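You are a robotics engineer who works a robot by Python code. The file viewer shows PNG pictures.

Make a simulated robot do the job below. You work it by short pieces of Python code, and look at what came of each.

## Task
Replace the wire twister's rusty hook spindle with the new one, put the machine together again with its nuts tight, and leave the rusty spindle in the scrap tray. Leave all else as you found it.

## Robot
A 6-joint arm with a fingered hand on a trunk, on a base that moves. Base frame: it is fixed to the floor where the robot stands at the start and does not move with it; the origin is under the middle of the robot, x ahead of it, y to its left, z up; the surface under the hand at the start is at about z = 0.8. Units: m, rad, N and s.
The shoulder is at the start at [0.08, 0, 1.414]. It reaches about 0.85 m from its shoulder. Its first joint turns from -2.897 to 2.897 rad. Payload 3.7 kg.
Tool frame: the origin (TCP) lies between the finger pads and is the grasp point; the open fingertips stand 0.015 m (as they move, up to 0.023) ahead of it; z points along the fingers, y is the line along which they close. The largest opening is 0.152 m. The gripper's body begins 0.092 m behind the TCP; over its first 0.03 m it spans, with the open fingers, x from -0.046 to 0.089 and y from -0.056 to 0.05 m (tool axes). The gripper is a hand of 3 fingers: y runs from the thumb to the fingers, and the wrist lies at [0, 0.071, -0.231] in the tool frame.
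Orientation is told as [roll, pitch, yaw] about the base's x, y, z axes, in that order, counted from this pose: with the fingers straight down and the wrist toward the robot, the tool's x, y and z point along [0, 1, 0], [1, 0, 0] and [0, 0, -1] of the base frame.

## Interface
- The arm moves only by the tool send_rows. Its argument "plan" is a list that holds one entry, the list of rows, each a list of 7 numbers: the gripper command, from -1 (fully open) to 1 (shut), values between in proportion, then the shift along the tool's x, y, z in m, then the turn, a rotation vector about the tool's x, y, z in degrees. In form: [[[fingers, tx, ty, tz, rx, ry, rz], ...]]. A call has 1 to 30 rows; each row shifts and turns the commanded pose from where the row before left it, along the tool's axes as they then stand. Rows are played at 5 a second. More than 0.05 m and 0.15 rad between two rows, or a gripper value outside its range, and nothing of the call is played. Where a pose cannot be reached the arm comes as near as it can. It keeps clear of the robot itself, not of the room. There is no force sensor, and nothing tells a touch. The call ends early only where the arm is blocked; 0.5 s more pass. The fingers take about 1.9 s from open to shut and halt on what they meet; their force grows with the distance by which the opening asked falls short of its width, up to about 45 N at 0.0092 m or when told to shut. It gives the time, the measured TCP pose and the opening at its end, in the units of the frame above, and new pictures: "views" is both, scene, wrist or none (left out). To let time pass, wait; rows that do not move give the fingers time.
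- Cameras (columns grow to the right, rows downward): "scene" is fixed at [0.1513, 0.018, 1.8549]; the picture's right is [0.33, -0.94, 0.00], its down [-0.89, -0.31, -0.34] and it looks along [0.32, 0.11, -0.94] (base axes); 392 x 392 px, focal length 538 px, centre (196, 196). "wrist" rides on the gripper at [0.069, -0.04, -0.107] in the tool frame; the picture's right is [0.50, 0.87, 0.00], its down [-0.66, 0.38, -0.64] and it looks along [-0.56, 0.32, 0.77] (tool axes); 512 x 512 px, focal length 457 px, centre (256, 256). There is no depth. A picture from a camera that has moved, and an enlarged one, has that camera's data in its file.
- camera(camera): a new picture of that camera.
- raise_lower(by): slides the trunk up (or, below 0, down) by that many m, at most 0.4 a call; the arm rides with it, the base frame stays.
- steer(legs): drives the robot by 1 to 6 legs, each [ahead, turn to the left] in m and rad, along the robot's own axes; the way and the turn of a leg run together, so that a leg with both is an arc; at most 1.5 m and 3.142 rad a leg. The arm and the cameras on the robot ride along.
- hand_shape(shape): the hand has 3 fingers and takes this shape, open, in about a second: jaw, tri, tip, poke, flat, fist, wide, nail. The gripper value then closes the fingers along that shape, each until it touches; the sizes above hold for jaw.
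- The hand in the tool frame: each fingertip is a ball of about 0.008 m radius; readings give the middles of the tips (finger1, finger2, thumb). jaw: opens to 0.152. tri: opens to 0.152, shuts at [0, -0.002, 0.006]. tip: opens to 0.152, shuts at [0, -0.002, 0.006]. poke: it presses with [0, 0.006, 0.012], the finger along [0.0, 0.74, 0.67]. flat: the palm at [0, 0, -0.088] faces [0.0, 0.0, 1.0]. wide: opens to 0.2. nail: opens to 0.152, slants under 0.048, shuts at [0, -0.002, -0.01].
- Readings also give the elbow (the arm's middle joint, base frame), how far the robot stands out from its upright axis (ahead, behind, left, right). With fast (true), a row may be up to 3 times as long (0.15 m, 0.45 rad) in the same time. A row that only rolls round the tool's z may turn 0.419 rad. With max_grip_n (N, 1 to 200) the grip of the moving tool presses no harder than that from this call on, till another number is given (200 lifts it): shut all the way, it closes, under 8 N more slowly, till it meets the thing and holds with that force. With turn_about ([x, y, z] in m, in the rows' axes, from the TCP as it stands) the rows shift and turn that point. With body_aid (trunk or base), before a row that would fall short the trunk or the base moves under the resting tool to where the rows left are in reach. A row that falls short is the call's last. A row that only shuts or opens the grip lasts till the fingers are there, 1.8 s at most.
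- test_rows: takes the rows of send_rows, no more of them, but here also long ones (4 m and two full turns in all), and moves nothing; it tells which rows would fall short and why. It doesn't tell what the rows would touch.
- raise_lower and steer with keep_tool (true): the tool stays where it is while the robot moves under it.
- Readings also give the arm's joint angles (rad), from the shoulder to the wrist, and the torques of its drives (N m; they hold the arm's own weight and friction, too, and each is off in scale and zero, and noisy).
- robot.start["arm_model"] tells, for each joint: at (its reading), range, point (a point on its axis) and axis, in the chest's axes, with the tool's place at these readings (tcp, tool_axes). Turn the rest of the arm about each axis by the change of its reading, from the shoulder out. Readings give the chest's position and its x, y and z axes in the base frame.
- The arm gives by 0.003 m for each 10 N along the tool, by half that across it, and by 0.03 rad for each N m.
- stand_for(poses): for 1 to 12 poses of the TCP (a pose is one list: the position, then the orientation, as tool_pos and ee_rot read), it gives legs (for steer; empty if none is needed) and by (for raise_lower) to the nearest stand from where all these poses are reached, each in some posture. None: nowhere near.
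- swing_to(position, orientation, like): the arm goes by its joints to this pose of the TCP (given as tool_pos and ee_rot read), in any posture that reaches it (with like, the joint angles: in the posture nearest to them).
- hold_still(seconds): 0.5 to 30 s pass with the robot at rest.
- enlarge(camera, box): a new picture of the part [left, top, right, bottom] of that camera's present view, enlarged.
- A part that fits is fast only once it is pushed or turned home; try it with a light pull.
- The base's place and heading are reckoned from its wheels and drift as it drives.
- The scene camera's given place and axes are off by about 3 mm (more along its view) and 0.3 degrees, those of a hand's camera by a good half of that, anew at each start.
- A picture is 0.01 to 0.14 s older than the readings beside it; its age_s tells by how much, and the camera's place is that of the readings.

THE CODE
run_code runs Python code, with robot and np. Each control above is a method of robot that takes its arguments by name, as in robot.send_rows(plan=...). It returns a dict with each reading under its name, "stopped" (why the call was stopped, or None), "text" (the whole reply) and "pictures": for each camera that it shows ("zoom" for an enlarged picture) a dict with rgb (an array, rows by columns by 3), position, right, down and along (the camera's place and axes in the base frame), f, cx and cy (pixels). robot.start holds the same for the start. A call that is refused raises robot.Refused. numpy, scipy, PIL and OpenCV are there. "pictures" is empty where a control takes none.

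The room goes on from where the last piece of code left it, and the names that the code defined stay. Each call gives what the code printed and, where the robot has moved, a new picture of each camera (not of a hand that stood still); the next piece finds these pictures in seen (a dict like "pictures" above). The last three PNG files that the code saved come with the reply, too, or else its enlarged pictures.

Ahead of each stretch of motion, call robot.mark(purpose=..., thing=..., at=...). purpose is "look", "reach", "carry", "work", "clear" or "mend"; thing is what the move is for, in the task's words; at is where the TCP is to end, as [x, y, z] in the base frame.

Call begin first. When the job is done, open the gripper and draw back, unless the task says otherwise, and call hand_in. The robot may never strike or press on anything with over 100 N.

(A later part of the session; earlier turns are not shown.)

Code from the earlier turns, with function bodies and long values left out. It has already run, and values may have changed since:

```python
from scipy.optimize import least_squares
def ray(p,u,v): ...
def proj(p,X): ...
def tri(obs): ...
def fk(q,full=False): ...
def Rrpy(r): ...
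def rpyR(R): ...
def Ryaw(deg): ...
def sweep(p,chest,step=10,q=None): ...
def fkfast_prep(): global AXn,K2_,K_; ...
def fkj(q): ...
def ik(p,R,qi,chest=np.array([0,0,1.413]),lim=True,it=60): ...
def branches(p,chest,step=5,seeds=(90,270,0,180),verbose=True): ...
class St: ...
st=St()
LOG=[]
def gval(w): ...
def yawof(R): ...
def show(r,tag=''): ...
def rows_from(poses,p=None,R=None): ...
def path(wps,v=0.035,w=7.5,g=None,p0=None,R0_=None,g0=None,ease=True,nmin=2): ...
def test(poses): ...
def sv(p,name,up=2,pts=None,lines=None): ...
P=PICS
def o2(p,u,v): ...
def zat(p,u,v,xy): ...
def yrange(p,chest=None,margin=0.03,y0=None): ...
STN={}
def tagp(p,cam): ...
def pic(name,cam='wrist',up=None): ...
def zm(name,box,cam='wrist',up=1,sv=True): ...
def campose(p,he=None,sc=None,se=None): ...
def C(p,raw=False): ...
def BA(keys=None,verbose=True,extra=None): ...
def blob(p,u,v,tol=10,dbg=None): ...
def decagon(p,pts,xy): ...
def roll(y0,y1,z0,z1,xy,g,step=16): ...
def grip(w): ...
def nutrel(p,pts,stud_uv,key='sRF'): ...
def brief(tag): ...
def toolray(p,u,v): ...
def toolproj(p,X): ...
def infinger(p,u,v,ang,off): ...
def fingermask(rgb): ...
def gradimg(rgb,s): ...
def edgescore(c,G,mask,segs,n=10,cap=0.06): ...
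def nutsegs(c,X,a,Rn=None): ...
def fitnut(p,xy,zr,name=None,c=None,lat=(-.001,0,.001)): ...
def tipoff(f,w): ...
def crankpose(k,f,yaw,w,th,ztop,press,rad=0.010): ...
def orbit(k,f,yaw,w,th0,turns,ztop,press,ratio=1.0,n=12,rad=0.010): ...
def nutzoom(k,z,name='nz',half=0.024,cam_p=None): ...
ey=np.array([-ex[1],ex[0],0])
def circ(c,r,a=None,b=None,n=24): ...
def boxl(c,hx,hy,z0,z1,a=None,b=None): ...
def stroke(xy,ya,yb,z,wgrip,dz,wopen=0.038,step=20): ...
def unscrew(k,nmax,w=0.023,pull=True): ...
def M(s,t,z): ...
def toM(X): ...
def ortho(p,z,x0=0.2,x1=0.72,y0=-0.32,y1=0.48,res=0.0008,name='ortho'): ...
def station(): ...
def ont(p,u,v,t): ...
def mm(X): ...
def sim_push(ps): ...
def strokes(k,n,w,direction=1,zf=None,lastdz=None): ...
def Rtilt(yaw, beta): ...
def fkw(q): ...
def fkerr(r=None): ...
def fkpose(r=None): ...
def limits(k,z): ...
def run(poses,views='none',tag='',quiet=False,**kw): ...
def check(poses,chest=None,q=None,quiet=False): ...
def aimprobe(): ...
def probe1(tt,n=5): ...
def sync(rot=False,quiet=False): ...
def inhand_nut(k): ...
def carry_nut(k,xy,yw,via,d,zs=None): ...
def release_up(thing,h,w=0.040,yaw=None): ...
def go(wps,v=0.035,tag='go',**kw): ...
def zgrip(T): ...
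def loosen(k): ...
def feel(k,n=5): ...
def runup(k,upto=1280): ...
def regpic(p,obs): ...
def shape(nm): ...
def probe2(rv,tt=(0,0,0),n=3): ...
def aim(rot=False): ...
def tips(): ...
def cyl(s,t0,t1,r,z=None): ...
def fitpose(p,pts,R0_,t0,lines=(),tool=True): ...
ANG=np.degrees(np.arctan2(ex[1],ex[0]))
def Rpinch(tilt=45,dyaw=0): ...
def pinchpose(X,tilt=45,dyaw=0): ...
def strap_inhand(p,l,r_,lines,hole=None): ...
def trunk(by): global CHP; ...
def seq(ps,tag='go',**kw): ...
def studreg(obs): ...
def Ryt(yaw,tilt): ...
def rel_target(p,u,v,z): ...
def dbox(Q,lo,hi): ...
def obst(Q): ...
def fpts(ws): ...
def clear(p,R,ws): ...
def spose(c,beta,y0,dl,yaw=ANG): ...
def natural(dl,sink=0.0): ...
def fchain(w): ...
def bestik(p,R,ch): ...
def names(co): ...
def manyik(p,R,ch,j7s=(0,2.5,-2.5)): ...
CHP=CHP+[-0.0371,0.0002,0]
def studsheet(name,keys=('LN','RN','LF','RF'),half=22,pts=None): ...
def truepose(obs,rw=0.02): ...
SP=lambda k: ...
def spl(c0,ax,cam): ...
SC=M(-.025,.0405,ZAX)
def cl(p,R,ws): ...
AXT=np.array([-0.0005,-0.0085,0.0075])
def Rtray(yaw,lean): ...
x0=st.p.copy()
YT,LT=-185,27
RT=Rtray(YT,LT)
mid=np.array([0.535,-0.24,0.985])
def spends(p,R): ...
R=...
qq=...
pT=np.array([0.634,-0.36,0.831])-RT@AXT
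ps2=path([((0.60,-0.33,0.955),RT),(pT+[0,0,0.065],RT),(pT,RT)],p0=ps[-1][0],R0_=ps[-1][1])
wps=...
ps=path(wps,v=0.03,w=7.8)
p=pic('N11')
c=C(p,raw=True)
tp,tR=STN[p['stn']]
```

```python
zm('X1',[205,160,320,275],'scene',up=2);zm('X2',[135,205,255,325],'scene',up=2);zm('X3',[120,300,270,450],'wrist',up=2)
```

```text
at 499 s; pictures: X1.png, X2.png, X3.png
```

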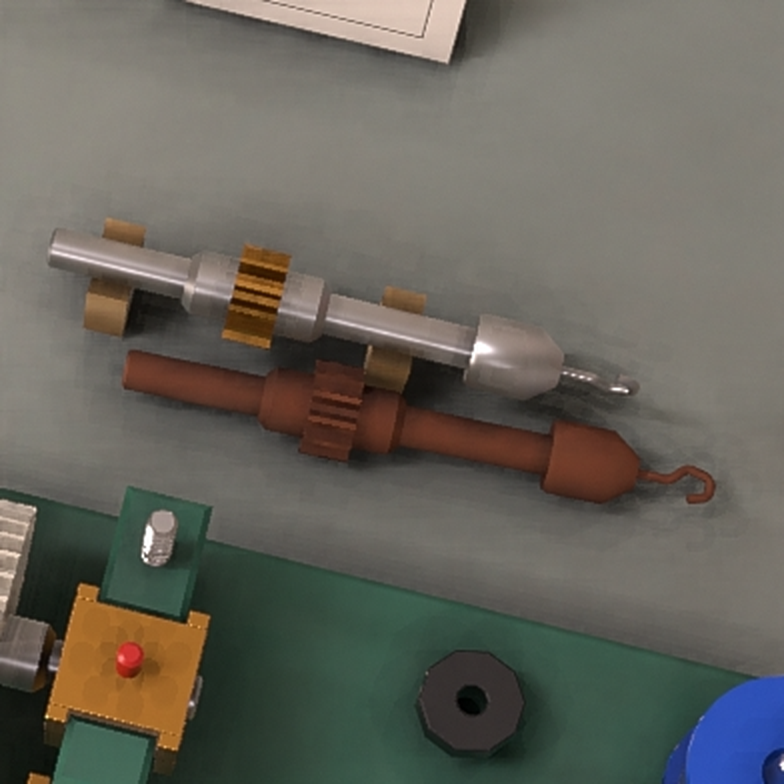

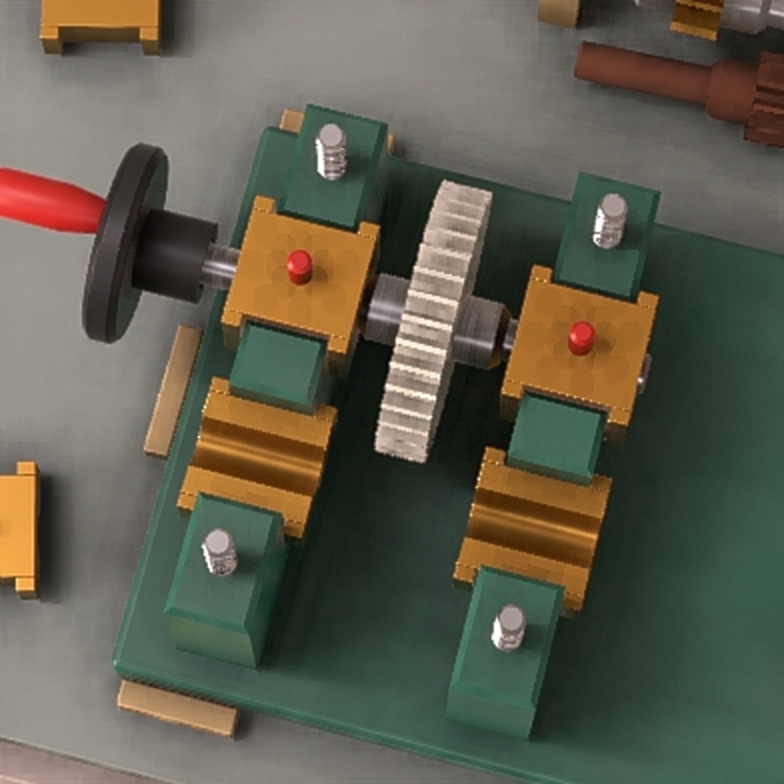

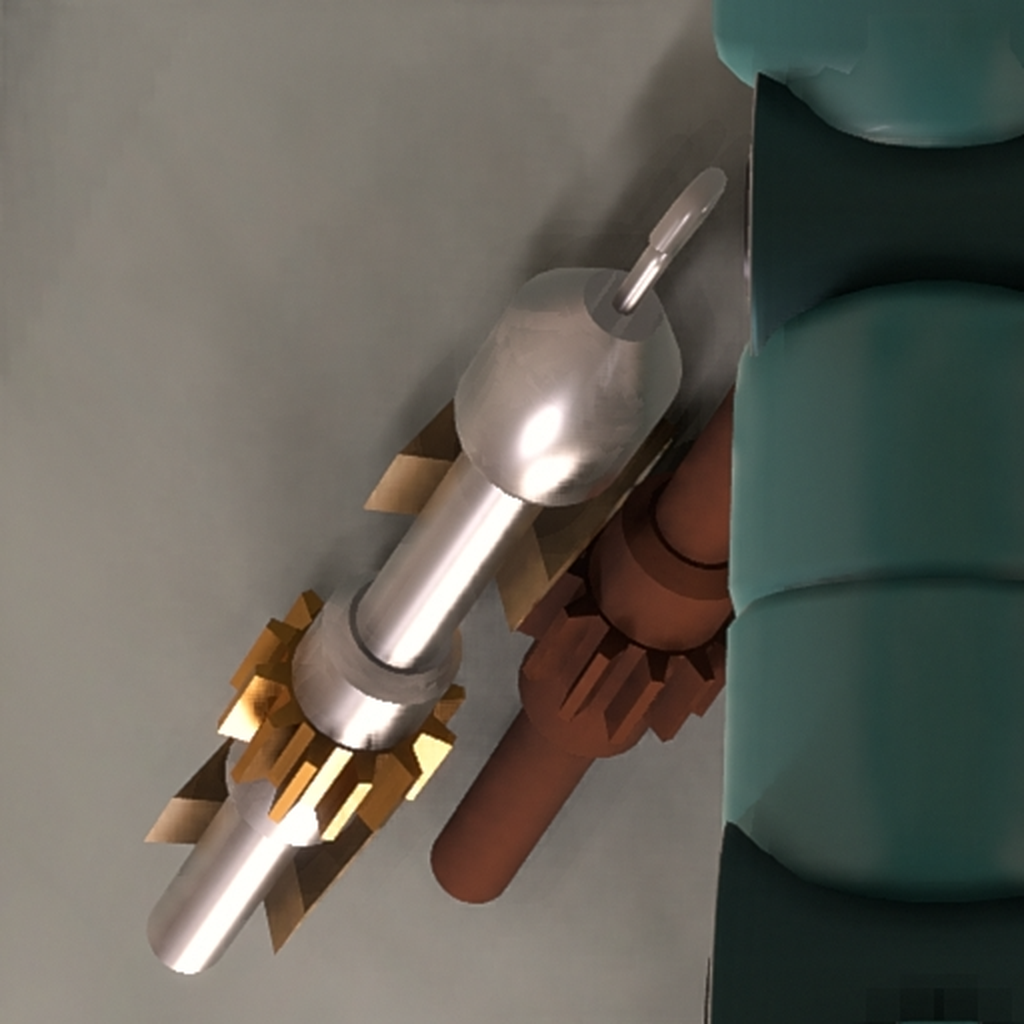

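```python
cs=C(P['X1']);cw=C(P['X3'],raw=True)
def line_fit(name,obs,x0,ax0,planes):
    """obs: (cam,t,u,v) axis points at spindle coordinate t (m, from pinion centre toward the plain end)"""
    def ax(x): return np.array([-np.sin(x[3])*np.cos(x[4]),np.cos(x[3])*np.cos(x[4]),np.sin(x[4])])
    def f(x):
        res=[]
        for cam,t,u,v in obs:
            o,d=ray(cam,u,v);d=d/np.linalg.norm(d);res+=list(np.cross(x[:3]+ax(x)*t-o,d)*1000)
        return res
    s=least_squares(f,np.r_[x0,ax0,0]);print(name,s.x[:3].round(4),'yaw',np.degrees(s.x[3:]).round(2),'res',np.abs(s.fun).max().round(2));return s.x[:3],ax(s.x)
NC,NA=line_fit('new',[(cs,.061,55/2,248/2),(cs,0,257/2,295/2),(cs,-.089,560/2,371/2),(cw,-.089,627/2,303/2),(cw,.061,186/2,935/2),(cw,-.021,398/2,625/2)],[.52,.047,.84],.1,None)
RC,RA=line_fit('rusty',[(cs,.061,128/2,370/2),(cs,0,332/2,410/2),(cs,-.089,638/2,473/2),(cw,.061,472/2,862/2),(cw,-.021,703/2,518/2)],[.49,.02,.824],.1,None)
print(mm(NC),mm(RC))
sv(cs,'t1',2,lines=spl(NC,NA,cs)+spl(RC,RA,cs));sv(cw,'t2',2,lines=spl(NC,NA,cw)+spl(RC,RA,cw))
```

```text
new [0.518  0.0417 0.8442] yaw [4.82 0.43] res 1.11
rusty [0.4982 0.0105 0.826 ] yaw [7.58 0.03] res 0.98
[153.7 -10.7 844.2] [131.4 -40.1 826. ]
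at 499 s; pictures: t1.png, t2.png
```

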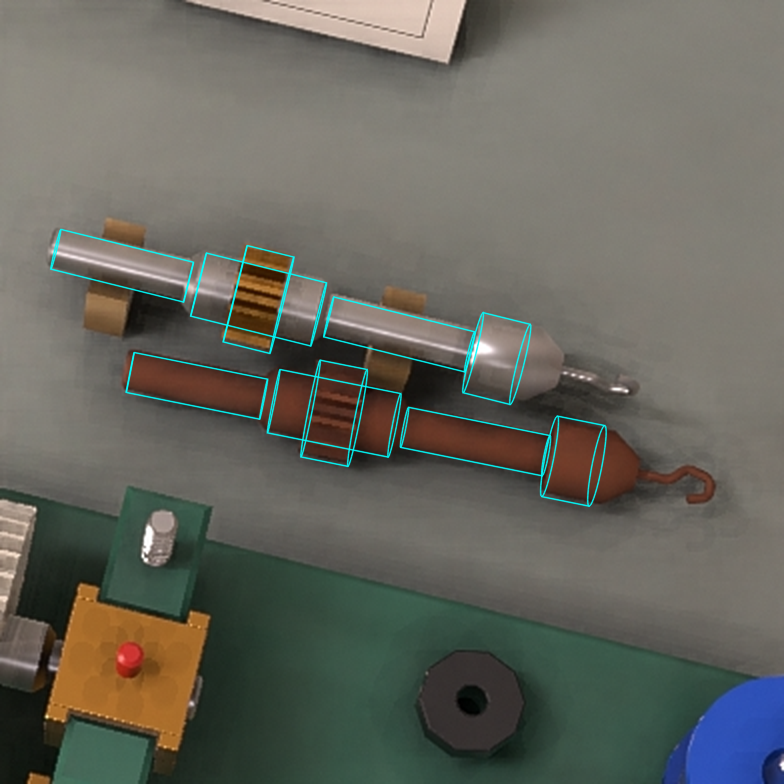

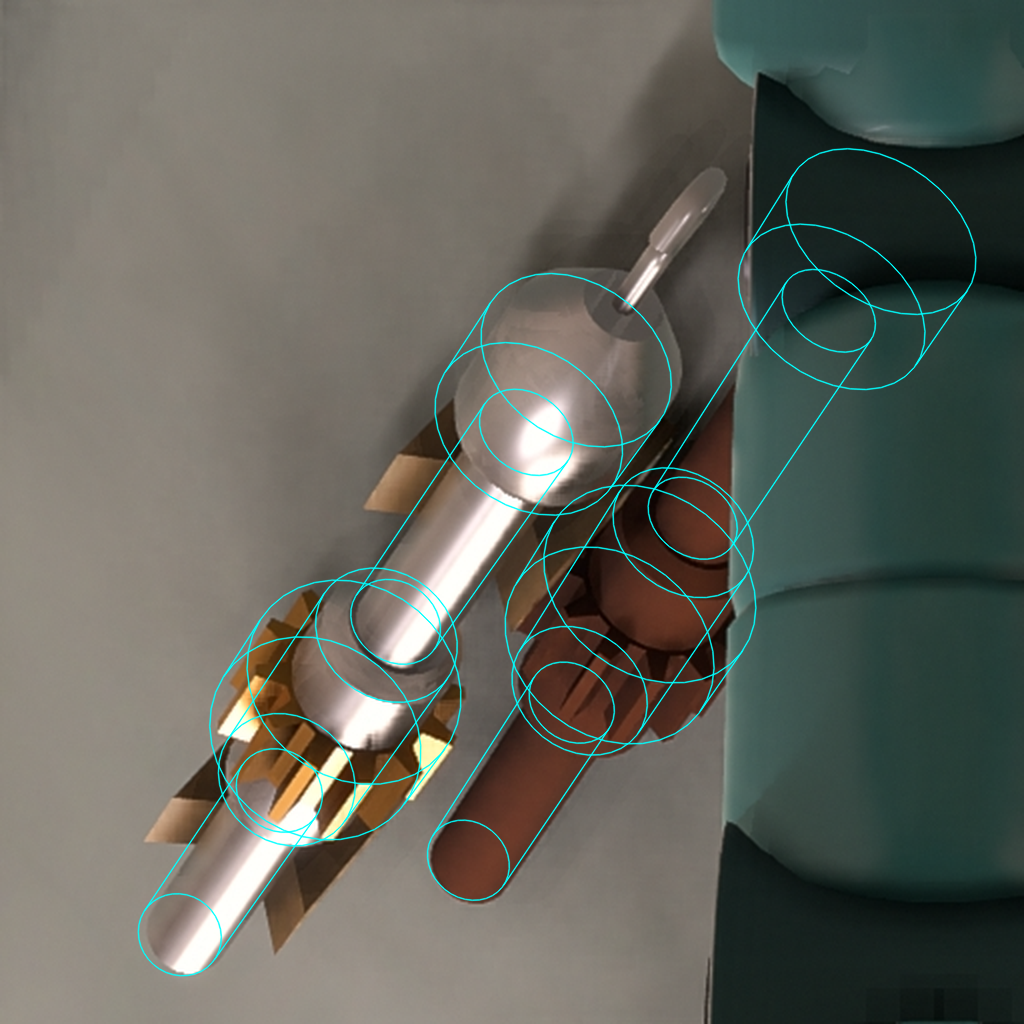

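```python
for l in LOG:
    d=l[1]
    if 'fingertips' not in d: continue
    T_=np.array(d['fingertips'])*1000;w=(1-l[4])*76
    if w<31 and d.get('shape')=='jaw':
        print('%6.1f %-9s ask %4.1f gap %4.1f'%(d['time'],l[0][:9],w,d['finger_gap']*1000),'rho',np.hypot(T_[:,0],T_[:,1]).round(1),'z',T_[:,2].round(1),'ang',np.degrees(np.arctan2(T_[:,1],T_[:,0])).round(0))
print([ (l[1]['time'],l[1]['shape'],round((1-l[4])*76,1),l[1]['finger_gap'],l[1]['fingertips']) for l in LOG if l[1].get('shape') not in('jaw',None)])
```

```text
.9 4.7] ang [ 32. 149. -90.]
  44.1 unRF      ask 23.0 gap 28.2 rho [19.8 18.5 18.9] z [5.2 5.4 3.9] ang [ 32. 152. -88.]
  49.1 unRF      ask 23.0 gap 27.6 rho [19.8 19.5 18.6] z [5.2 4.9 5.4] ang [ 32. 149. -90.]
  54.2 unRF      ask 23.0 gap 27.0 rho [19.8 19.5 18.6] z [5.2 4.9 5.4] ang [ 32. 149. -90.]
  59.3 unRF      ask 23.0 gap 26.9 rho [19.8 19.5 18.6] z [5.2 4.9 5.4] ang [ 32. 149. -90.]
  64.4 unRF      ask 23.0 gap 27.5 rho [19.8 19.5 17.7] z [5.2 4.9 3.6] ang [ 32. 149. -91.]
  69.5 unRF      ask 23.0 gap 26.8 rho [19.8 19.5 19.8] z [5.2 4.9 4.8] ang [ 32. 149. -90.]
  74.6 unRF      ask 23.0 gap 27.9 rho [19.8 19.5 19.8] z [5.2 4.9 4.8] ang [ 32. 149. -90.]
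  90.5 unRF      ask 23.0 gap 27.3 rho [20.  19.3 18.9] z [4.6 4.9 4.6] ang [ 31. 149. -91.]
  95.6 unRF      ask 23.0 gap 28.3 rho [18.5 19.3 19. ] z [5.5 4.9 3.7] ang [ 29. 149. -93.]
 100.3 unRF      ask 23.0 gap 27.6 rho [19.1 19.3 18.6] z [4.6 4.9 5.1] ang [ 30. 149. -90.]
 103.4 place RF  ask 23.0 gap 27.2 rho [19.1 20.3 18.6] z [4.6 5.1 5.1] ang [ 30. 151. -90.]
 110.6 stRN      ask 18.0 gap 30.3 rho [19.5 18.2 17.6] z [3.6 4.3 4.2] ang [ 32. 151. -91.]
 122.1 stRN      ask 23.0 gap 27.4 rho [20.2 19.5 18. ] z [4.8 5.6 5.6] ang [ 28. 151. -88.]
 131.5 stRN      ask 23.0 gap 27.0 rho [20.9 19.5 18. ] z [5.6 5.6 5.6] ang [ 30. 151. -88.]
 140.4 stRN      ask 23.0 gap 28.7 rho [21.  18.4 18.5] z [5.  4.6 4. ] ang [ 31. 149. -91.]
 149.4 stRN      ask 23.0 gap 27.1 rho [21.  17.9 18.3] z [5.  5.2 4.7] ang [ 31. 150. -90.]
 158.6 stRN      ask 23.0 gap 26.7 rho [19.7 19.7 18.3] z [5.7 5.1 4.7] ang [ 30. 150. -90.]
 168.1 stRN      ask 23.0 gap 27.8 rho [21.2 19.7 18.2] z [4.8 5.1 4.1] ang [ 28. 150. -91.]
 177.0 stRN      ask 23.0 gap 29.4 rho [19.8 18.3 19.6] z [4.3 4.  4.3] ang [ 31. 152. -89.]
 181.7 stRN      ask 23.0 gap 28.6 rho [19.8 17.8 19.6] z [4.3 4.5 4.3] ang [ 31. 149. -89.]
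 186.6 stRN      ask 23.0 gap 28.6 rho [16.5 16.1 13.5] z [3.3 1.9 1.7] ang [ 31. 149. -93.]
 191.8 stRN      ask 23.0 gap 26.6 rho [20.2 18.7 20. ] z [5.  5.4 4.5] ang [ 30. 151. -91.]
 195.3 place RN  ask 23.0 gap 26.5 rho [20.2 18.7 20. ] z [5.  5.4 4.5] ang [ 30. 151. -91.]
 203.5 stLN      ask 18.0 gap 30.3 rho [19.8 18.5 18.4] z [4.  4.5 2.2] ang [ 31. 148. -89.]
 213.1 stLN      ask 23.0 gap 27.9 rho [20.3 20.7 18.6] z [5.  4.5 5.4] ang [ 31. 150. -90.]
 222.2 stLN      ask 23.0 gap 28.7 rho [18.  19.5 20. ] z [4.  3.6 4.8] ang [ 30. 151. -91.]
 231.4 stLN      ask 23.0 gap 26.8 rho [19.4 20.3 20. ] z [4.6 5.3 4.8] ang [ 29. 148. -91.]
 240.5 stLN      ask 23.0 gap 26.7 rho [17.7 20.3 20. ] z [5.1 5.3 4.8] ang [ 28. 148. -91.]
 250.2 stLN      ask 23.0 gap 27.4 rho [18.3 20.3 20. ] z [3.7 5.3 4.8] ang [ 28. 148. -91.]
 259.5 stLN      ask 23.0 gap 29.6 rho [18.3 18.2 19.5] z [3.7 5.  4.2] ang [ 28. 151. -89.]
 268.6 stLN      ask 23.0 gap 28.2 rho [18.  19.6 20.3] z [4.9 4.5 5.6] ang [ 31. 148. -90.]
 273.6 stLN      ask 23.0 gap 27.8 rho [19.  18.7 20.3] z [3.1 4.9 5.6] ang [ 31. 152. -90.]
 279.3 stLN      ask 23.0 gap 27.9 rho [18.1 19.  20.3] z [4.7 5.6 5.6] ang [ 29. 149. -90.]
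 282.8 place LN  ask 23.0 gap 28.2 rho [18.1 19.  20.3] z [4.7 5.6 5.6] ang [ 29. 149. -90.]
 291.9 stLF      ask 18.0 gap 29.3 rho [16.9 20.5 16.8] z [2.8 3.9 3.3] ang [ 28. 148. -90.]
 300.0 stLF      ask 23.0 gap 34.7 rho [17.5 17.3 20.6] z [2.2 3.  3.1] ang [ 31. 151. -90.]
 300.8 stLF      ask 23.0 gap 34.7 rho [17.5 17.3 20.6] z [2.2 3.  3.1] ang [ 31. 151. -90.]
 308.5 stLF      ask 23.0 gap 35.3 rho [16.1 17.1 20.6] z [2.1 3.2 3.1] ang [ 28. 155. -90.]
 309.0 stLF      ask 23.0 gap 35.4 rho [16.1 17.7 21.3] z [2.1 3.3 1.9] ang [ 28. 149. -91.]
 316.6 stLF      ask 23.0 gap 35.1 rho [16.1 16.7 22.4] z [2.1 2.6 3.5] ang [ 28. 154. -90.]
 324.2 stLF      ask 23.0 gap 33.2 rho [13.6 14.  18.4] z [1.3 2.7 0.6] ang [ 35. 148. -91.]
 333.9 stLF      ask 23.0 gap 28.7 rho [17.9 18.6 19.6] z [4.4 4.5 4.8] ang [ 31. 150. -90.]
 338.9 stLF      ask 23.0 gap 27.3 rho [20.1 19.4 19.2] z [5.2 4.8 5.2] ang [ 32. 150. -91.]
 344.0 stLF      ask 23.0 gap 27.6 rho [18.4 19.4 19.2] z [4.9 4.8 5.2] ang [ 31. 150. -91.]
 348.9 stLF      ask 23.0 gap 28.2 rho [18.4 19.4 20.4] z [4.9 4.8 5. ] ang [ 31. 150. -88.]
 354.0 stLF      ask 23.0 gap 29.3 rho [18.7 19.4 19.5] z [4.8 4.8 4.1] ang [ 30. 150. -90.]
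 359.0 stLF      ask 23.0 gap 26.9 rho [20.  21.5 17.9] z [5.4 4.6 4.8] ang [ 31. 150. -90.]
 364.0 stLF      ask 23.0 gap 28.8 rho [17.3 20.2 20. ] z [3.5 4.6 5. ] ang [ 30. 150. -89.]
 373.4 stLF      ask 23.0 gap 28.4 rho [19.  20.2 19.3] z [3.9 4.6 4.6] ang [ 31. 150. -92.]
 382.7 stLF      ask 23.0 gap 26.3 rho [20.1 20.6 19.3] z [4.4 5.  4.6] ang [ 29. 151. -92.]
 388.0 stLF      ask 23.0 gap 28.4 rho [18.4 19.  19.8] z [4.7 5.  4.9] ang [ 29. 150. -91.]
 391.5 place LF  ask 23.0 gap 28.7 rho [18.4 19.  19.8] z [4.7 5.  4.9] ang [ 29. 150. -91.]
 411.0           ask 19.0 gap 29.9 rho [ 8.8 19.2 18.7] z [0.2 3.8 4.1] ang [ 32. 151. -89.]
 412.3           ask 19.0 gap 29.3 rho [ 8.  19.2 18.7] z [-0.5  3.8  4.1] ang [ 28. 151. -89.]
 419.3           ask 14.0 gap 26.7 rho [21.7  1.8 19. ] z [ 5.3 -4.2  4.6] ang [ 31. 151. -91.]
 420.3           ask 14.0 gap 26.3 rho [20.8  1.8 19. ] z [ 5.6 -4.2  4.6] ang [ 30. 151. -91.]
 423.6 go        ask 14.0 gap 26.0 rho [20.8  1.8 19. ] z [ 5.6 -4.2  4.6] ang [ 30. 151. -91.]
 425.9 trunk     ask 14.0 gap 26.0 rho [20.8  1.8 19. ] z [ 5.6 -4.2  4.6] ang [ 30. 151. -91.]
 426.8 set       ask 14.0 gap 27.8 rho [20.8  1.8 18.5] z [ 5.6 -4.2  4.1] ang [ 30. 151. -90.]
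 437.2           ask 14.0 gap 26.2 rho [20.7 10.2 20.6] z [5.3 0.5 6.6] ang [ 31. 152. -93.]
 438.3           ask 14.0 gap 24.5 rho [20.4  9.5 20.1] z [6.4 2.  7. ] ang [ 31. 151. -90.]
 439.7 lift      ask 14.0 gap 25.5 rho [21.3  8.7 20. ] z [6.5 0.6 5. ] ang [ 32. 150. -90.]
 443.0 go        ask 14.0 gap 24.3 rho [21.   0.4 18.8] z [ 4.6 -4.1  5. ] ang [ 30. 166. -91.]
 445.0 trunk     ask 14.0 gap 24.3 rho [21.   0.4 18.8] z [ 4.6 -4.1  5. ] ang [ 30. 166. -91.]
 446.1 set       ask 14.0 gap 24.5 rho [21.   0.4 19.6] z [ 4.6 -4.1  5.3] ang [ 30. 166. -88.]
 454.4 go        ask 18.0 gap 17.4 rho [13.4 12.8 15.4] z [6.1 4.8 4.5] ang [ 30. 151. -91.]
 455.5           ask 19.0 gap 18.6 rho [15.  16.  16.6] z [5.8 4.9 6. ] ang [ 29. 146. -91.]
 456.6           ask  0.0 gap 13.4 rho [ 9.6  7.8 10.1] z [2.9 2.6 3.4] ang [ 34. 153. -95.]
 457.7           ask  0.0 gap 13.0 rho [ 9.1  7.8 10.1] z [3.  2.6 3.4] ang [ 30. 153. -95.]
 462.8 place     ask  0.0 gap 13.2 rho [ 8.5  7.8 11. ] z [2.3 2.6 4.3] ang [ 27. 153. -92.]
 463.5           ask  0.0 gap 13.3 rho [ 8.5  7.8 10.5] z [2.3 2.6 3.6] ang [ 27. 153. -90.]
 464.6           ask 22.0 gap 20.1 rho [12.9 13.1 14. ] z [3.6 2.9 3.4] ang [ 31. 152. -92.]
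 467.2 go        ask 22.0 gap 20.9 rho [19.  18.2 19.1] z [6.3 6.1 6.1] ang [ 28. 154. -92.]
 468.4 down      ask 19.0 gap 19.4 rho [17.2 17.8 16.3] z [6.2 6.7 5.8] ang [ 30. 145. -91.]
 469.4 grip      ask  0.0 gap 15.1 rho [ 9.8  8.7 10.1] z [3.2 2.7 4. ] ang [ 29. 151. -95.]
 470.5 lift      ask  0.0 gap 13.3 rho [ 9.7  8.5 10.4] z [3.7 3.3 4.4] ang [ 32. 151. -93.]
 474.2 place     ask  0.0 gap 12.7 rho [ 9.7  8.5 10.4] z [3.7 3.3 4.4] ang [ 32. 151. -93.]
 475.8           ask 24.0 gap 23.9 rho [17.4 18.4 19.5] z [5.2 5.3 6. ] ang [ 25. 150. -90.]
 487.0 grip      ask 29.0 gap 28.3 rho [13.7 14.4 24. ] z [3.2 3.3 6. ] ang [ 32. 151. -90.]
 488.3 lift      ask 29.0 gap 27.5 rho [22.2 23.4 23.7] z [6.  6.4 7.2] ang [ 30. 152. -91.]
 491.7 grip      ask 19.0 gap 35.0 rho [13.  11.8 24.8] z [ 0.9 -0.3  5.1] ang [ 31. 150. -90.]
 493.0 lift      ask 19.0 gap 34.3 rho [13.  10.7 24.8] z [0.9 1.1 5.1] ang [ 31. 149. -90.]
 499.3 carry     ask 19.0 gap 18.5 rho [17.7 16.8 17.8] z [5.5 6.1 5.6] ang [ 32. 150. -88.]
[(397.5, 'nail', 152.0, 0.1449, [[0.0724, 0.0416, 0.0076], [-0.0721, 0.0418, 0.0068], [0.0004, -0.084, 0.0071]]), (399.0, 'nail', 40.0, 0.0817, [[0.0372, 0.022, 0.0036], [-0.0375, 0.022, 0.0044], [0.0, -0.0538, 0.0065]])]
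at 499 s; pictures: none, as the robot has not moved
```

```python
def gpose(c,beta,y0,za,var=0,yaw=ANG):
    """single finger toward the robot; var = roll of the hand (0, +120, -120)"""
    Rb=Rtilt(yaw,beta);return np.array(c)-Rb@[0,y0,za],Rb@Ryaw(0).T@Ryaw(var)
def manyik(p,R,ch,j7s=(0,2.2,-2.2)):
    out=[];az=np.arctan2(p[1]-ch[1],p[0]-ch[0]-0.08)
    for j7 in j7s:
        for qi in ([-az,0.3,0,1.4,0,-1.0,j7],[-az,0.0,0,1.8,-np.sign(j7)*-1.0,-0.8,j7]):
            q,e=ik(p,R,qi,np.array(ch),it=40);out.append((round(float(e),4),q.round(2)))
    return min(out,key=lambda o:o[0])
for var in (120,-120):
    print('var',var)
    for b in (0,):
        p,R=gpose(NC,b,-.0095,.0025,var)
        for chz in (1.478,1.44,1.40,1.36,1.3): print('  pick',b,chz,manyik(p,R,[CHP[0],0,chz],(-np.sign(var)*2,)))
    for b in (55,61):
        p,R=gpose(SC+[0,0,.004],b,-.0095,.001,var)
        for cx in (CHP[0],-0.14,-0.18):
            for chz in (1.478,1.40,1.32): print('  ins',b,cx,chz,manyik(p,R,[cx,0,chz],(-np.sign(var)*2,)))
for b in (0,5,10):
    p,R=gpose(NC,b,-.0095,.0025,0)
    for cx in (-0.05,-0.02,0.0): print('var0 pick',b,cx,[(chz,manyik(p,R,[cx,0,chz],(0,))[0]) for chz in(1.478,1.45,1.42,1.39)])
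```

```text
var 120
  pick 0 1.478 (0.0413, array([-0.2 ,  0.8 ,  0.  ,  0.2 , -0.83, -0.84, -1.48]))
  pick 0 1.44 (0.0196, array([-0.2 ,  0.76,  0.  ,  0.43, -0.73, -1.01, -1.65]))
  pick 0 1.4 (0.0, array([-0.2 ,  0.76,  0.  ,  0.56, -0.72, -1.12, -1.72]))
  pick 0 1.36 (0.0, array([-0.2 ,  0.69,  0.  ,  0.85, -0.66, -1.29, -1.87]))
  pick 0 1.3 (0.0, array([-0.2 ,  0.68,  0.  ,  1.1 , -0.63, -1.48, -2.02]))
  ins 55 -0.0878 1.478 (0.0, array([-0.74, -0.22,  0.  ,  1.35, -1.54, -1.21, -0.36]))
  ins 55 -0.0878 1.4 (0.0, array([-0.74, -0.32,  0.  ,  1.75, -1.43, -1.24, -0.68]))
  ins 55 -0.0878 1.32 (0.0, array([-0.74, -0.35,  0.  ,  2.08, -1.34, -1.29, -0.99]))
  ins 55 -0.14 1.478 (0.0, array([-0.58, -0.1 ,  0.  ,  1.24, -1.6 , -1.07, -0.37]))
  ins 55 -0.14 1.4 (0.0, array([-0.58, -0.2 ,  0.  ,  1.66, -1.43, -1.08, -0.73]))
  ins 55 -0.14 1.32 (0.0, array([-0.58, -0.22,  0.  ,  1.98, -1.28, -1.15, -1.06]))
  ins 55 -0.18 1.478 (0.0, array([-0.49,  0.  ,  0.  ,  1.13, -1.65, -0.99, -0.36]))
  ins 55 -0.18 1.4 (0.0, array([-0.49, -0.1 ,  0.  ,  1.56, -1.43, -1.  , -0.75]))
  ins 55 -0.18 1.32 (0.0, array([-0.49, -0.12,  0.  ,  1.89, -1.25, -1.07, -1.1 ]))
  ins 61 -0.0878 1.478 (0.0, array([-0.77, -0.2 ,  0.  ,  1.23, -1.64, -1.28, -0.17]))
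  ins 61 -0.0878 1.4 (0.0, array([-0.77, -0.32,  0.  ,  1.66, -1.55, -1.27, -0.5 ]))
  ins 61 -0.0878 1.32 (0.0, array([-0.77, -0.37,  0.  ,  2.01, -1.46, -1.29, -0.8 ]))
  ins 61 -0.14 1.478 (0.0, array([-0.6 , -0.09,  0.  ,  1.12, -1.73, -1.13, -0.16]))
  ins 61 -0.14 1.4 (0.0, array([-0.6 , -0.21,  0.  ,  1.58, -1.57, -1.1 , -0.53]))
  ins 61 -0.14 1.32 (0.0, array([-0.6 , -0.25,  0.  ,  1.92, -1.42, -1.13, -0.86]))
  ins 61 -0.18 1.478 (0.0, array([-0.51,  0.02,  0.  ,  1.01, -1.79, -1.06, -0.13]))
  ins 61 -0.18 1.4 (0.0, array([-0.51, -0.11,  0.  ,  1.49, -1.58, -1.01, -0.53]))
  ins 61 -0.18 1.32 (0.0, array([-0.51, -0.15,  0.  ,  1.83, -1.4 , -1.04, -0.89]))
var -120
  pick 0 1.478 (0.0415, array([ 0.04,  0.81,  0.  ,  0.2 ,  0.83, -0.85,  1.47]))
  pick 0 1.44 (0.0201, array([ 0.04,  0.93,  0.  ,  0.03,  0.85, -0.86,  1.45]))
  pick 0 1.4 (0.0, array([ 0.04,  0.76,  0.  ,  0.55,  0.72, -1.12,  1.71]))
  pick 0 1.36 (0.0, array([ 0.04,  0.69,  0.  ,  0.85,  0.66, -1.3 ,  1.86]))
  pick 0 1.3 (0.0, array([ 0.04,  0.68,  0.  ,  1.1 ,  0.64, -1.49,  2.01]))
  ins 55 -0.0878 1.478 (0.0, array([ 0.  , -0.32,  0.  ,  1.42,  1.86, -0.71,  0.25]))
  ins 55 -0.0878 1.4 (0.0, array([ 0.  , -0.42,  0.  ,  1.82,  1.51, -0.68,  0.71]))
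  ins 55 -0.0878 1.32 (0.0, array([ 0.  , -0.46,  0.  ,  2.14,  1.17, -0.74,  1.14]))
  ins 55 -0.14 1.478 (0.0, array([ 0.  , -0.18,  0.  ,  1.31,  1.82, -0.7 ,  0.3 ]))
  ins 55 -0.14 1.4 (0.0, array([ 0.  , -0.27,  0.  ,  1.72,  1.45, -0.68,  0.78]))
  ins 55 -0.14 1.32 (0.0, array([ 0.  , -0.3 ,  0.  ,  2.04,  1.12, -0.77,  1.22]))
  ins 55 -0.18 1.478 (0.0, array([ 0.  , -0.06,  0.  ,  1.2 ,  1.82, -0.7 ,  0.3 ]))
  ins 55 -0.18 1.4 (0.0, array([ 0.  , -0.16,  0.  ,  1.62,  1.42, -0.68,  0.81]))
  ins 55 -0.18 1.32 (0.0, array([ 0.  , -0.18,  0.  ,  1.94,  1.1 , -0.78,  1.25]))
  ins 61 -0.0878 1.478 (0.0, array([ 0.01, -0.3 ,  0.  ,  1.31,  2.06, -0.8 , -0.02]))
  ins 61 -0.0878 1.4 (0.0, array([ 0.01, -0.43,  0.  ,  1.73,  1.75, -0.7 ,  0.4 ]))
  ins 61 -0.0878 1.32 (0.0, array([ 0.01, -0.48,  0.  ,  2.08,  1.4 , -0.69,  0.85]))
  ins 61 -0.14 1.478 (0.0, array([ 0.01, -0.16,  0.  ,  1.2 ,  2.04, -0.78,  0.02]))
  ins 61 -0.14 1.4 (0.0, array([ 0.01, -0.28,  0.  ,  1.64,  1.69, -0.69,  0.47]))
  ins 61 -0.14 1.32 (0.0, array([ 0.01, -0.33,  0.  ,  1.98,  1.33, -0.7 ,  0.94]))
  ins 61 -0.18 1.478 (0.0, array([ 0.  , -0.05,  0.  ,  1.08,  2.04, -0.78,  0.02]))
  ins 61 -0.18 1.4 (0.0, array([ 0.  , -0.17,  0.  ,  1.54,  1.67, -0.68,  0.5 ]))
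  ins 61 -0.18 1.32 (0.0, array([ 0.  , -0.21,  0.  ,  1.89,  1.3 , -0.71,  0.98]))
var0 pick 0 -0.05 [(1.478, 0.0709), (1.45, 0.0607), (1.42, 0.0477), (1.39, 0.032)]
var0 pick 0 -0.02 [(1.478, 0.0555), (1.45, 0.042), (1.42, 0.0271), (1.39, 0.0164)]
var0 pick 0 0.0 [(1.478, 0.0433), (1.45, 0.0287), (1.42, 0.0172), (1.39, 0.0)]
var0 pick 5 -0.05 [(1.478, 0.0585), (1.45, 0.0475), (1.42, 0.0333), (1.39, 0.0196)]
var0 pick 5 -0.02 [(1.478, 0.042), (1.45, 0.0269), (1.42, 0.0126), (1.39, 0.0)]
var0 pick 5 0.0 [(1.478, 0.0284), (1.45, 0.0123), (1.42, 0.0), (1.39, 0.0188)]
var0 pick 10 -0.05 [(1.478, 0.0456), (1.45, 0.0331), (1.42, 0.0169), (1.39, 0.0019)]
var0 pick 10 -0.02 [(1.478, 0.027), (1.45, 0.0078), (1.42, 0.0), (1.39, 0.0)]
var0 pick 10 0.0 [(1.478, 0.0107), (1.45, 0.0), (1.42, 0.0), (1.39, 0.0265)]
at 499 s; pictures: none, as the robot has not moved
```

```python
sync(True)
NC=np.array([0.518,0.0417,0.8442]);WO=0.042
pn,Rn=gpose(NC,-2,-.0044,.0030,120)
DT=-0.105
hv=pn+[0,0,0.040-DT]
wps=[((0.52,-0.19,0.99),Ryt(-120,33),gval(0.03)),((0.495,-0.13,0.99),Ryt(-50,40),gval(WO)),((0.49,-0.07,0.99),Ryt(20,38)),((0.505,-0.005,0.99),Ryt(80,18)),(hv,Rn)]
ps=path(wps,v=0.035,w=8.2);print(len(ps))
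for i in range(0,len(ps),4): print(i,check(ps[:i+1],quiet=True)[2].round(2),ps[i][0].round(3))
w_,m_,qq=check(ps)
ch2=CHP+[0,0,DT]
check(path([(pn,Rn)],p0=hv+[0,0,DT],R0_=Rn,v=0.012),chest=ch2,q=qq)
for yw,ln in ((125.5,20),(125.5,28),(125.5,35)):
    p,R=gpose([0.634,-0.32,0.831],ln,-.0044,.005,120,yaw=yw-120)
    print('tray',yw,ln,[(float(round(chz,2)),)+(lambda o:(o[0],float(o[1][3]),float(o[1][6])))(manyik(p,R,[CHP[0],0,chz],(-2.5,))) for chz in np.arange(1.05,1.32,0.05)])
```

```text
sync [-0.  -0.1  0.1] [-0.03  0.02 -0.08]
39
0 [ 0.59  0.46  0.    1.12  1.02 -0.75  1.95] [ 0.534 -0.237  0.986]
4 [ 0.61  0.47  0.    1.1   1.14 -1.12  1.43] [ 0.526 -0.208  0.989]
8 [ 0.6   0.49  0.    1.1   1.04 -1.45  1.03] [ 0.516 -0.18   0.99 ]
12 [ 0.54  0.46  0.    1.22  0.83 -1.69  0.66] [ 0.502 -0.152  0.99 ]
16 [ 0.44  0.43  0.    1.33  0.54 -1.84  0.26] [ 0.494 -0.125  0.99 ]
20 [ 0.3   0.4   0.    1.43  0.17 -1.9  -0.12] [ 0.491 -0.097  0.99 ]
24 [ 0.14  0.36  0.    1.51 -0.19 -1.84 -0.51] [ 0.49  -0.068  0.99 ]
28 [-0.    0.43  0.    1.41 -0.47 -1.8  -0.93] [ 0.496 -0.035  0.99 ]
32 [-0.13  0.51  0.    1.26 -0.68 -1.66 -1.33] [ 0.506 -0.001  0.99 ]
36 [-0.18  0.63  0.    1.07 -0.66 -1.48 -1.8 ] [0.518 0.031 0.991]
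  check: n 39 worst 0.0 margin 0.11 max dq 0.15 end q [-0.2   0.69  0.    0.96 -0.64 -1.41 -1.96]
  check: n 5 worst 0.0 margin 0.617 max dq 0.06 end q [-0.2   0.72  0.    0.75 -0.66 -1.26 -1.85]
tray 125.5 20 [(1.05, 0.0, 0.69, -2.53), (1.1, 0.0, 0.64, -2.51), (1.15, 0.0, 0.5, -2.46), (1.2, 0.0062, 0.03, -2.25), (1.25, 0.0272, 0.03, -2.32), (1.3, 0.0379, 0.61, -2.4)]
tray 125.5 28 [(1.05, 0.0, 0.96, -2.52), (1.1, 0.0, 0.91, -2.51), (1.15, 0.0, 0.82, -2.49), (1.2, 0.0, 0.64, -2.44), (1.25, 0.0083, 0.14, -2.28), (1.3, 0.028, 0.6, -2.44)]
tray 125.5 35 [(1.05, 0.0, 1.11, -2.5), (1.1, 0.0, 1.05, -2.49), (1.15, 0.0, 0.96, -2.48), (1.2, 0.0, 0.81, -2.46), (1.25, 0.0, 0.51, -2.4), (1.3, 0.0162, 0.17, -1.63)]
at 499 s; pictures: scene, wrist
```

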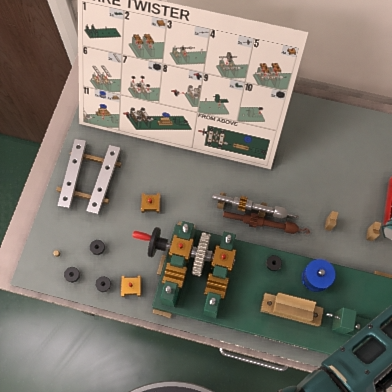

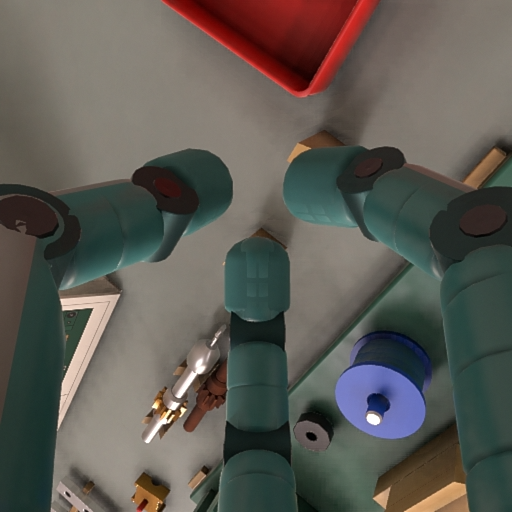

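```python
robot.mark(purpose='reach',thing='new hook spindle',at=list(pn))
seq(ps,'go');trunk(DT);print(st.r['chest position']);sync(True);print(fkerr());tips()
p=pic('O1');c=C(p,raw=True);NA=ey.copy()
sv(c,'t1',2,lines=spl(NC,NA,c)+spl(RC,RA,c))
z=zm('SN3',[200,155,310,265],'scene',up=2)
```

```text
check: n 39 worst 0.0 margin 0.11 max dq 0.15 end q [-0.2   0.69  0.    0.96 -0.64 -1.41 -1.96]
go t 508.0 fk [-1.6 -2.   0.3] [ 0.1  0.1 -0.1] rd [ 0.3 -2.3 -1.8] gap 0.0405 tq [0.18, 13.6, -0.32, 5.13, -0.51, 0.29, -0.1] ch 1.476
trunk t 509.8 fk [-1.8 -2.   0.6] [ 0.2 -0.  -0.3] rd [-1.2 -1.1 -0.3] gap 0.0405 tq [-0.09, 14.59, -0.1, 4.68, -0.49, 0.36, -0.08] ch 1.3725
[-0.086, 0.0001, 1.3725]
   sync [ 0.5 -0.6 -0.1] [0.06 0.04 0.02]
(array([-2.3, -1.4,  0.8]), array([ 0.1, -0.1, -0.3]))
   tips rho [28.8 29.  28.9] ang [ 29. 149. -90.] z [6.  6.9 6.1]
at 510 s; pictures: scene, wrist, t1.png, SN3.png
```

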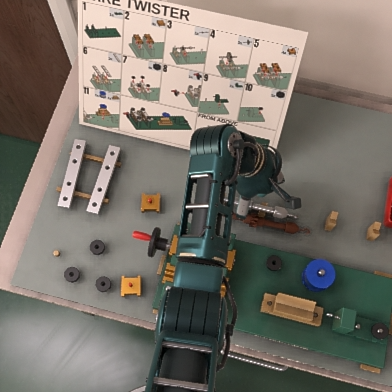

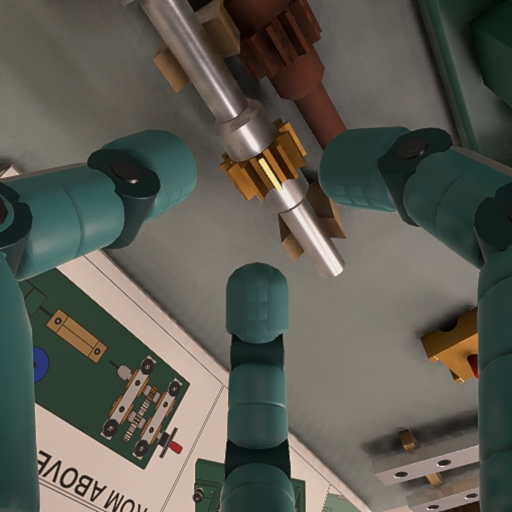

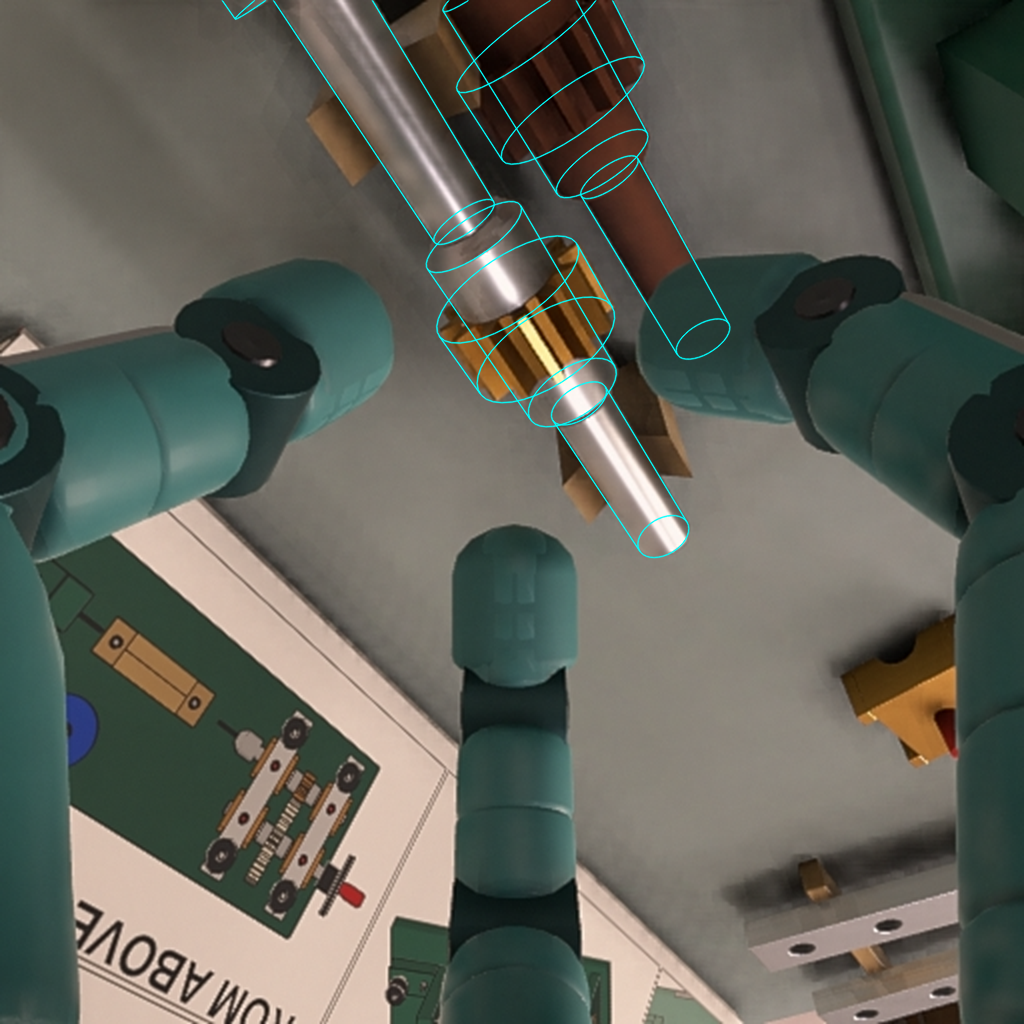

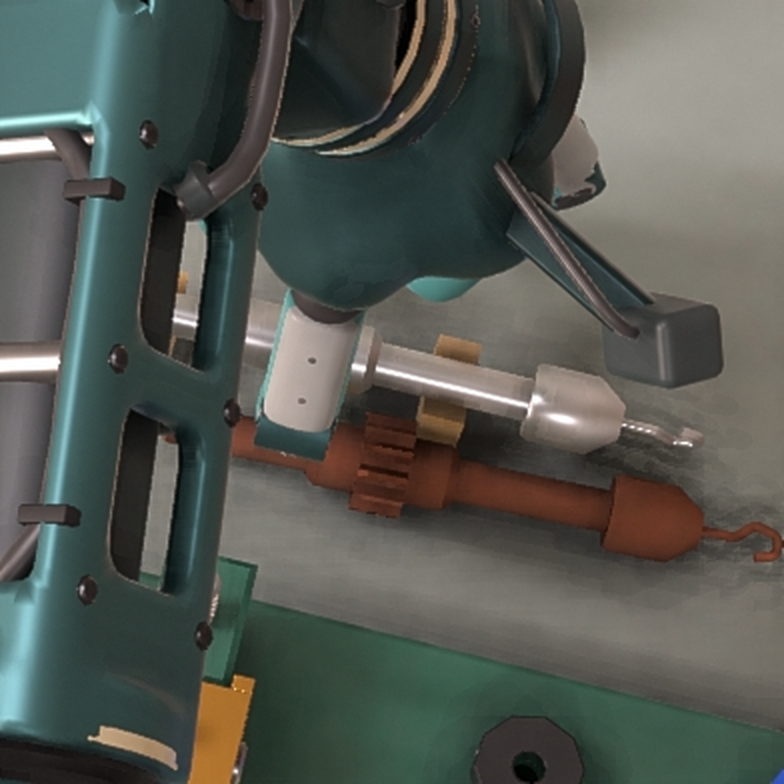

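```python
OFF=np.array([-2.2,-1.4,0.3])/1000
pa=pn-OFF
go([(pa+[0,0,.012],Rn),(pa,Rn)],v=0.013);sync()
p=pic('O2');c=C(p,raw=True);print(st.r['fingertips'])
tp,tR=STN[p['stn']];Rb=Rtilt(ANG,-2);print('axis in hand',(Rb.T@(NC-tp)*1000).round(1))
sv(c,'t1',2,lines=spl(NC,NA,c)+spl(RC,RA,c))
```

```text
check: n 5 worst 0.0 margin 0.622 max dq 0.06 end q [-0.2   0.73  0.    0.72 -0.67 -1.25 -1.84]
go t 511.1 fk [-2.7 -1.9 -0.2] [ 0.2  0.1 -0.3] rd [-1.7 -1.3 -1.7] gap 0.0405 tq [-0.13, 14.47, -0.31, 4.88, -0.42, 0.12, -0.17] ch 1.3725
   sync [-0.   0.   0.1] 
[[0.0254, 0.0141, 0.0064], [-0.0253, 0.0142, 0.0069], [0.0, -0.0293, 0.0057]]
axis in hand [ 0.3 -4.2  2.4]
at 511 s; pictures: scene, wrist, t1.png
```

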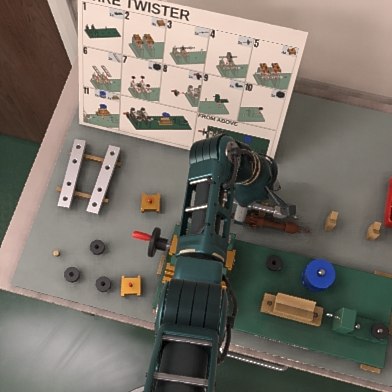

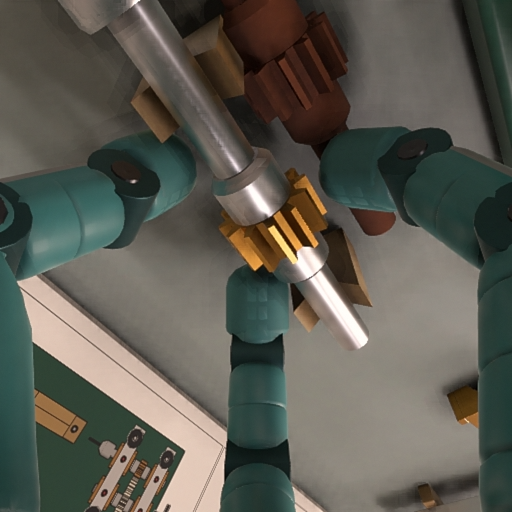

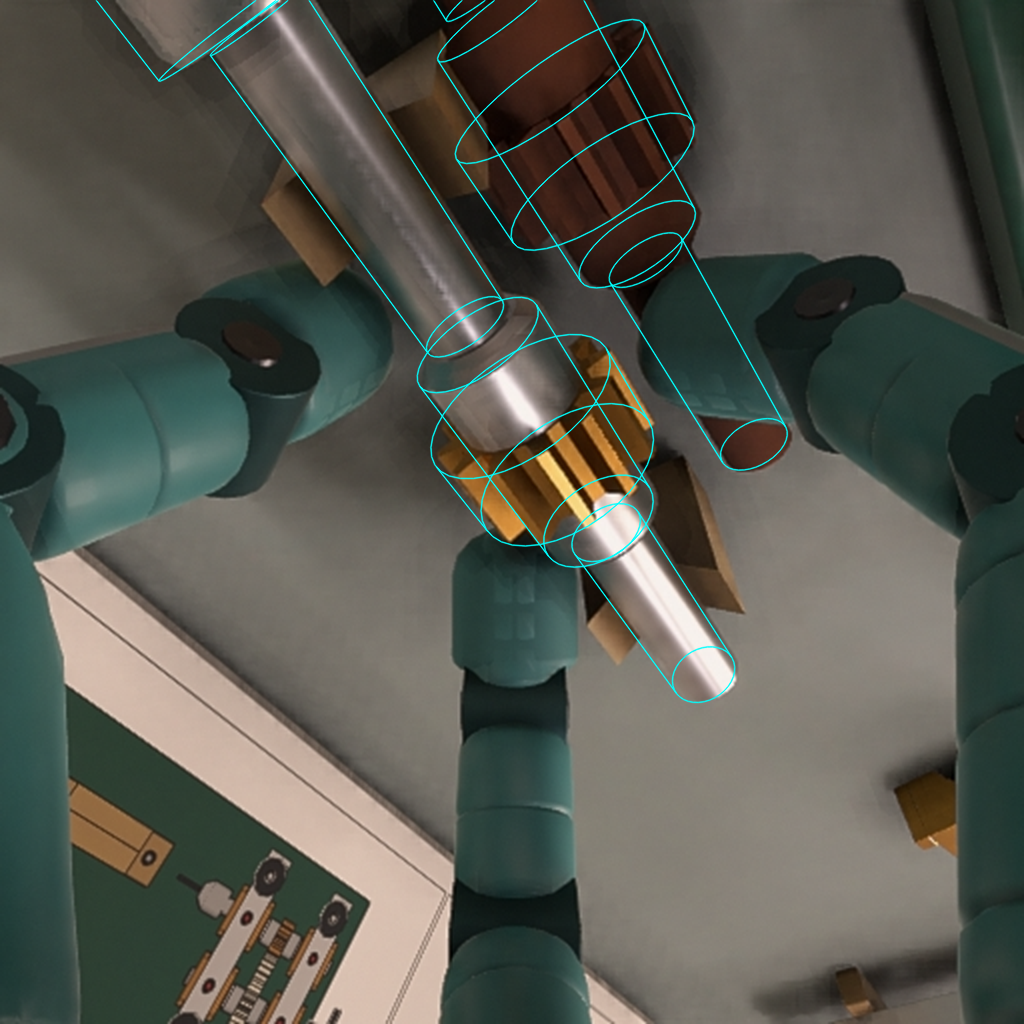

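```python
ps=[(st.p.copy(),st.R.copy(),gval(w)) for w in (0.036,0.031,0.026,0.019)]
run(ps,tag='grip',quiet=True,max_grip_n=26);brief('grip')
def ftips():
    T_=np.array(st.r['fingertips'])*1000;print('   rho',np.hypot(T_[:,0],T_[:,1]).round(1),'z',T_[:,2].round(1),'ang',np.degrees(np.arctan2(T_[:,1],T_[:,0])).round(0))
ftips()
from scipy.ndimage import map_coordinates,gaussian_filter
def spfit(pics,c0,ax,segs=((.058,.024,.006),(-.024,-.060,.006)),ends=True,name='t1',rng=(5,3,2)):
    """fit the spindle's axis to silhouettes in the pictures (cams); c0 pinion centre, ax toward the plain end"""
    G=[gaussian_filter(c['rgb'].astype(float),(1,1,0)) for c in pics]
    a0=np.cross(ax,[0,0,1.]);a0/=np.linalg.norm(a0);b0=np.cross(a0,ax)
    def pose(x):
        A=ax+a0*x[3]+b0*x[4];return c0+ax*x[0]+a0*x[1]+b0*x[2],A/np.linalg.norm(A)
    def samples(x,cam):
        cc,A=pose(x);v=np.array(cam['position'])-cc;v-=A*(v@A);D=np.linalg.norm(v);v/=D;n=np.cross(A,v);P_=[];N_=[]
        for t0,t1,r in segs:
            for sg in(1,-1):
                o=r*(v*r/D+sg*n*np.sqrt(1-(r/D)**2))
                for t in np.linspace(t0,t1,14): P_.append(cc+A*t+o);N_.append(sg*n)
        return np.array(P_),np.array(N_)
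    x=np.zeros(5)
    for rg in rng:
        obs=[]
        for cam,g in zip(pics,G):
            P_,N_=samples(x,cam);u=proj(cam,P_);n=proj(cam,P_+N_*1e-3)-u;sc=np.linalg.norm(n,axis=1);n/=sc[:,None]
            fm=fingermask(cam['rgb']) if cam['cam']=='wrist' else None
            for i in range(len(u)):
                k=np.linspace(-1,1,41)*rg*0.3*sc[i];q=u[i]+k[:,None]*n[i]-0.5
                if q.min()<2 or q.max()>g.shape[0]-3: continue
                pr=np.stack([map_coordinates(g[...,ch],[q[:,1],q[:,0]],order=1) for ch in range(3)],1)
                d=np.linalg.norm(np.gradient(np.log(pr+12),axis=0),axis=1)/(k[1]-k[0]);j=np.argmax(d)
                if 0<j<40 and d[j]>0.03: obs.append((cam,i,u[i]+k[j]*n[i],n[i],sc[i]))
        def f(x):
            S={id(c):proj(c,samples(x,c)[0]) for c in pics}
            return np.r_[[(S[id(c)][i]-q)@n/s for c,i,q,n,s in obs],x[:3]*1000*[1,.03,.03],x[3:]*3]
        s=least_squares(f,x,loss='cauchy',f_scale=0.08,x_scale=[.001]*3+[.02]*2);x=s.x
    cc,A=pose(x);print('   fit n',len(obs),'med res mm',np.median(np.abs(s.fun[:-5])).round(3))
    if name: sv(pics[0],name,2,lines=spl(cc,A,pics[0]))
    return cc,A
def inhand(guess,name='t1',var=120):
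    """guess: pinion centre in the hand's single-finger frame (x along the spindle, y toward the pair)"""
    p=pic('_w');c=C(p,raw=True);tp,tR=STN[p['stn']];Rb=tR@(Ryaw(0).T@Ryaw(var)).T
    cc=tp+Rb@guess;cams=[c]
    for t in(.041,-.042):
        u=proj(c,cc+Rb[:,0]*t);h=75 if t>0 else 100;x0=int(np.clip(u[0]-h,0,512-2*h));y0=int(np.clip(u[1]-h,0,512-2*h))
        cams.append(C(zm('_z',[x0,y0,x0+2*h,y0+2*h],sv=False),raw=True))
    cc,A=spfit(cams,cc,Rb[:,0],name=name,rng=(8,4,2))
    q=Rb.T@(cc-tp);a=Rb.T@A;print('   in hand mm',(q*1000).round(1),'axis deg (y,z)',np.degrees(a[1:]).round(2));return q,a
IH,IA=inhand(np.array([0.0003,-.005,.001]))
```

```text
grip t 512.7 fk [-2.8 -1.9 -1.3] [ 0.2  0.  -0.2] rd [-0.6 -1.2 -1.4] gap 0.0304 tq [-0.05, 14.68, -0.37, 4.65, -0.58, -0.2, -0.24] ch 1.3726
   rho [24.1 12.7 12.2] z [4.7 1.2 0.9] ang [ 30. 150. -89.]
   fit n 67 med res mm 0.116
   in hand mm [ 0.3  5.7 38.7] axis deg (y,z) [-0.32 -0.05]
at 515 s; pictures: scene, wrist, t1.png
```

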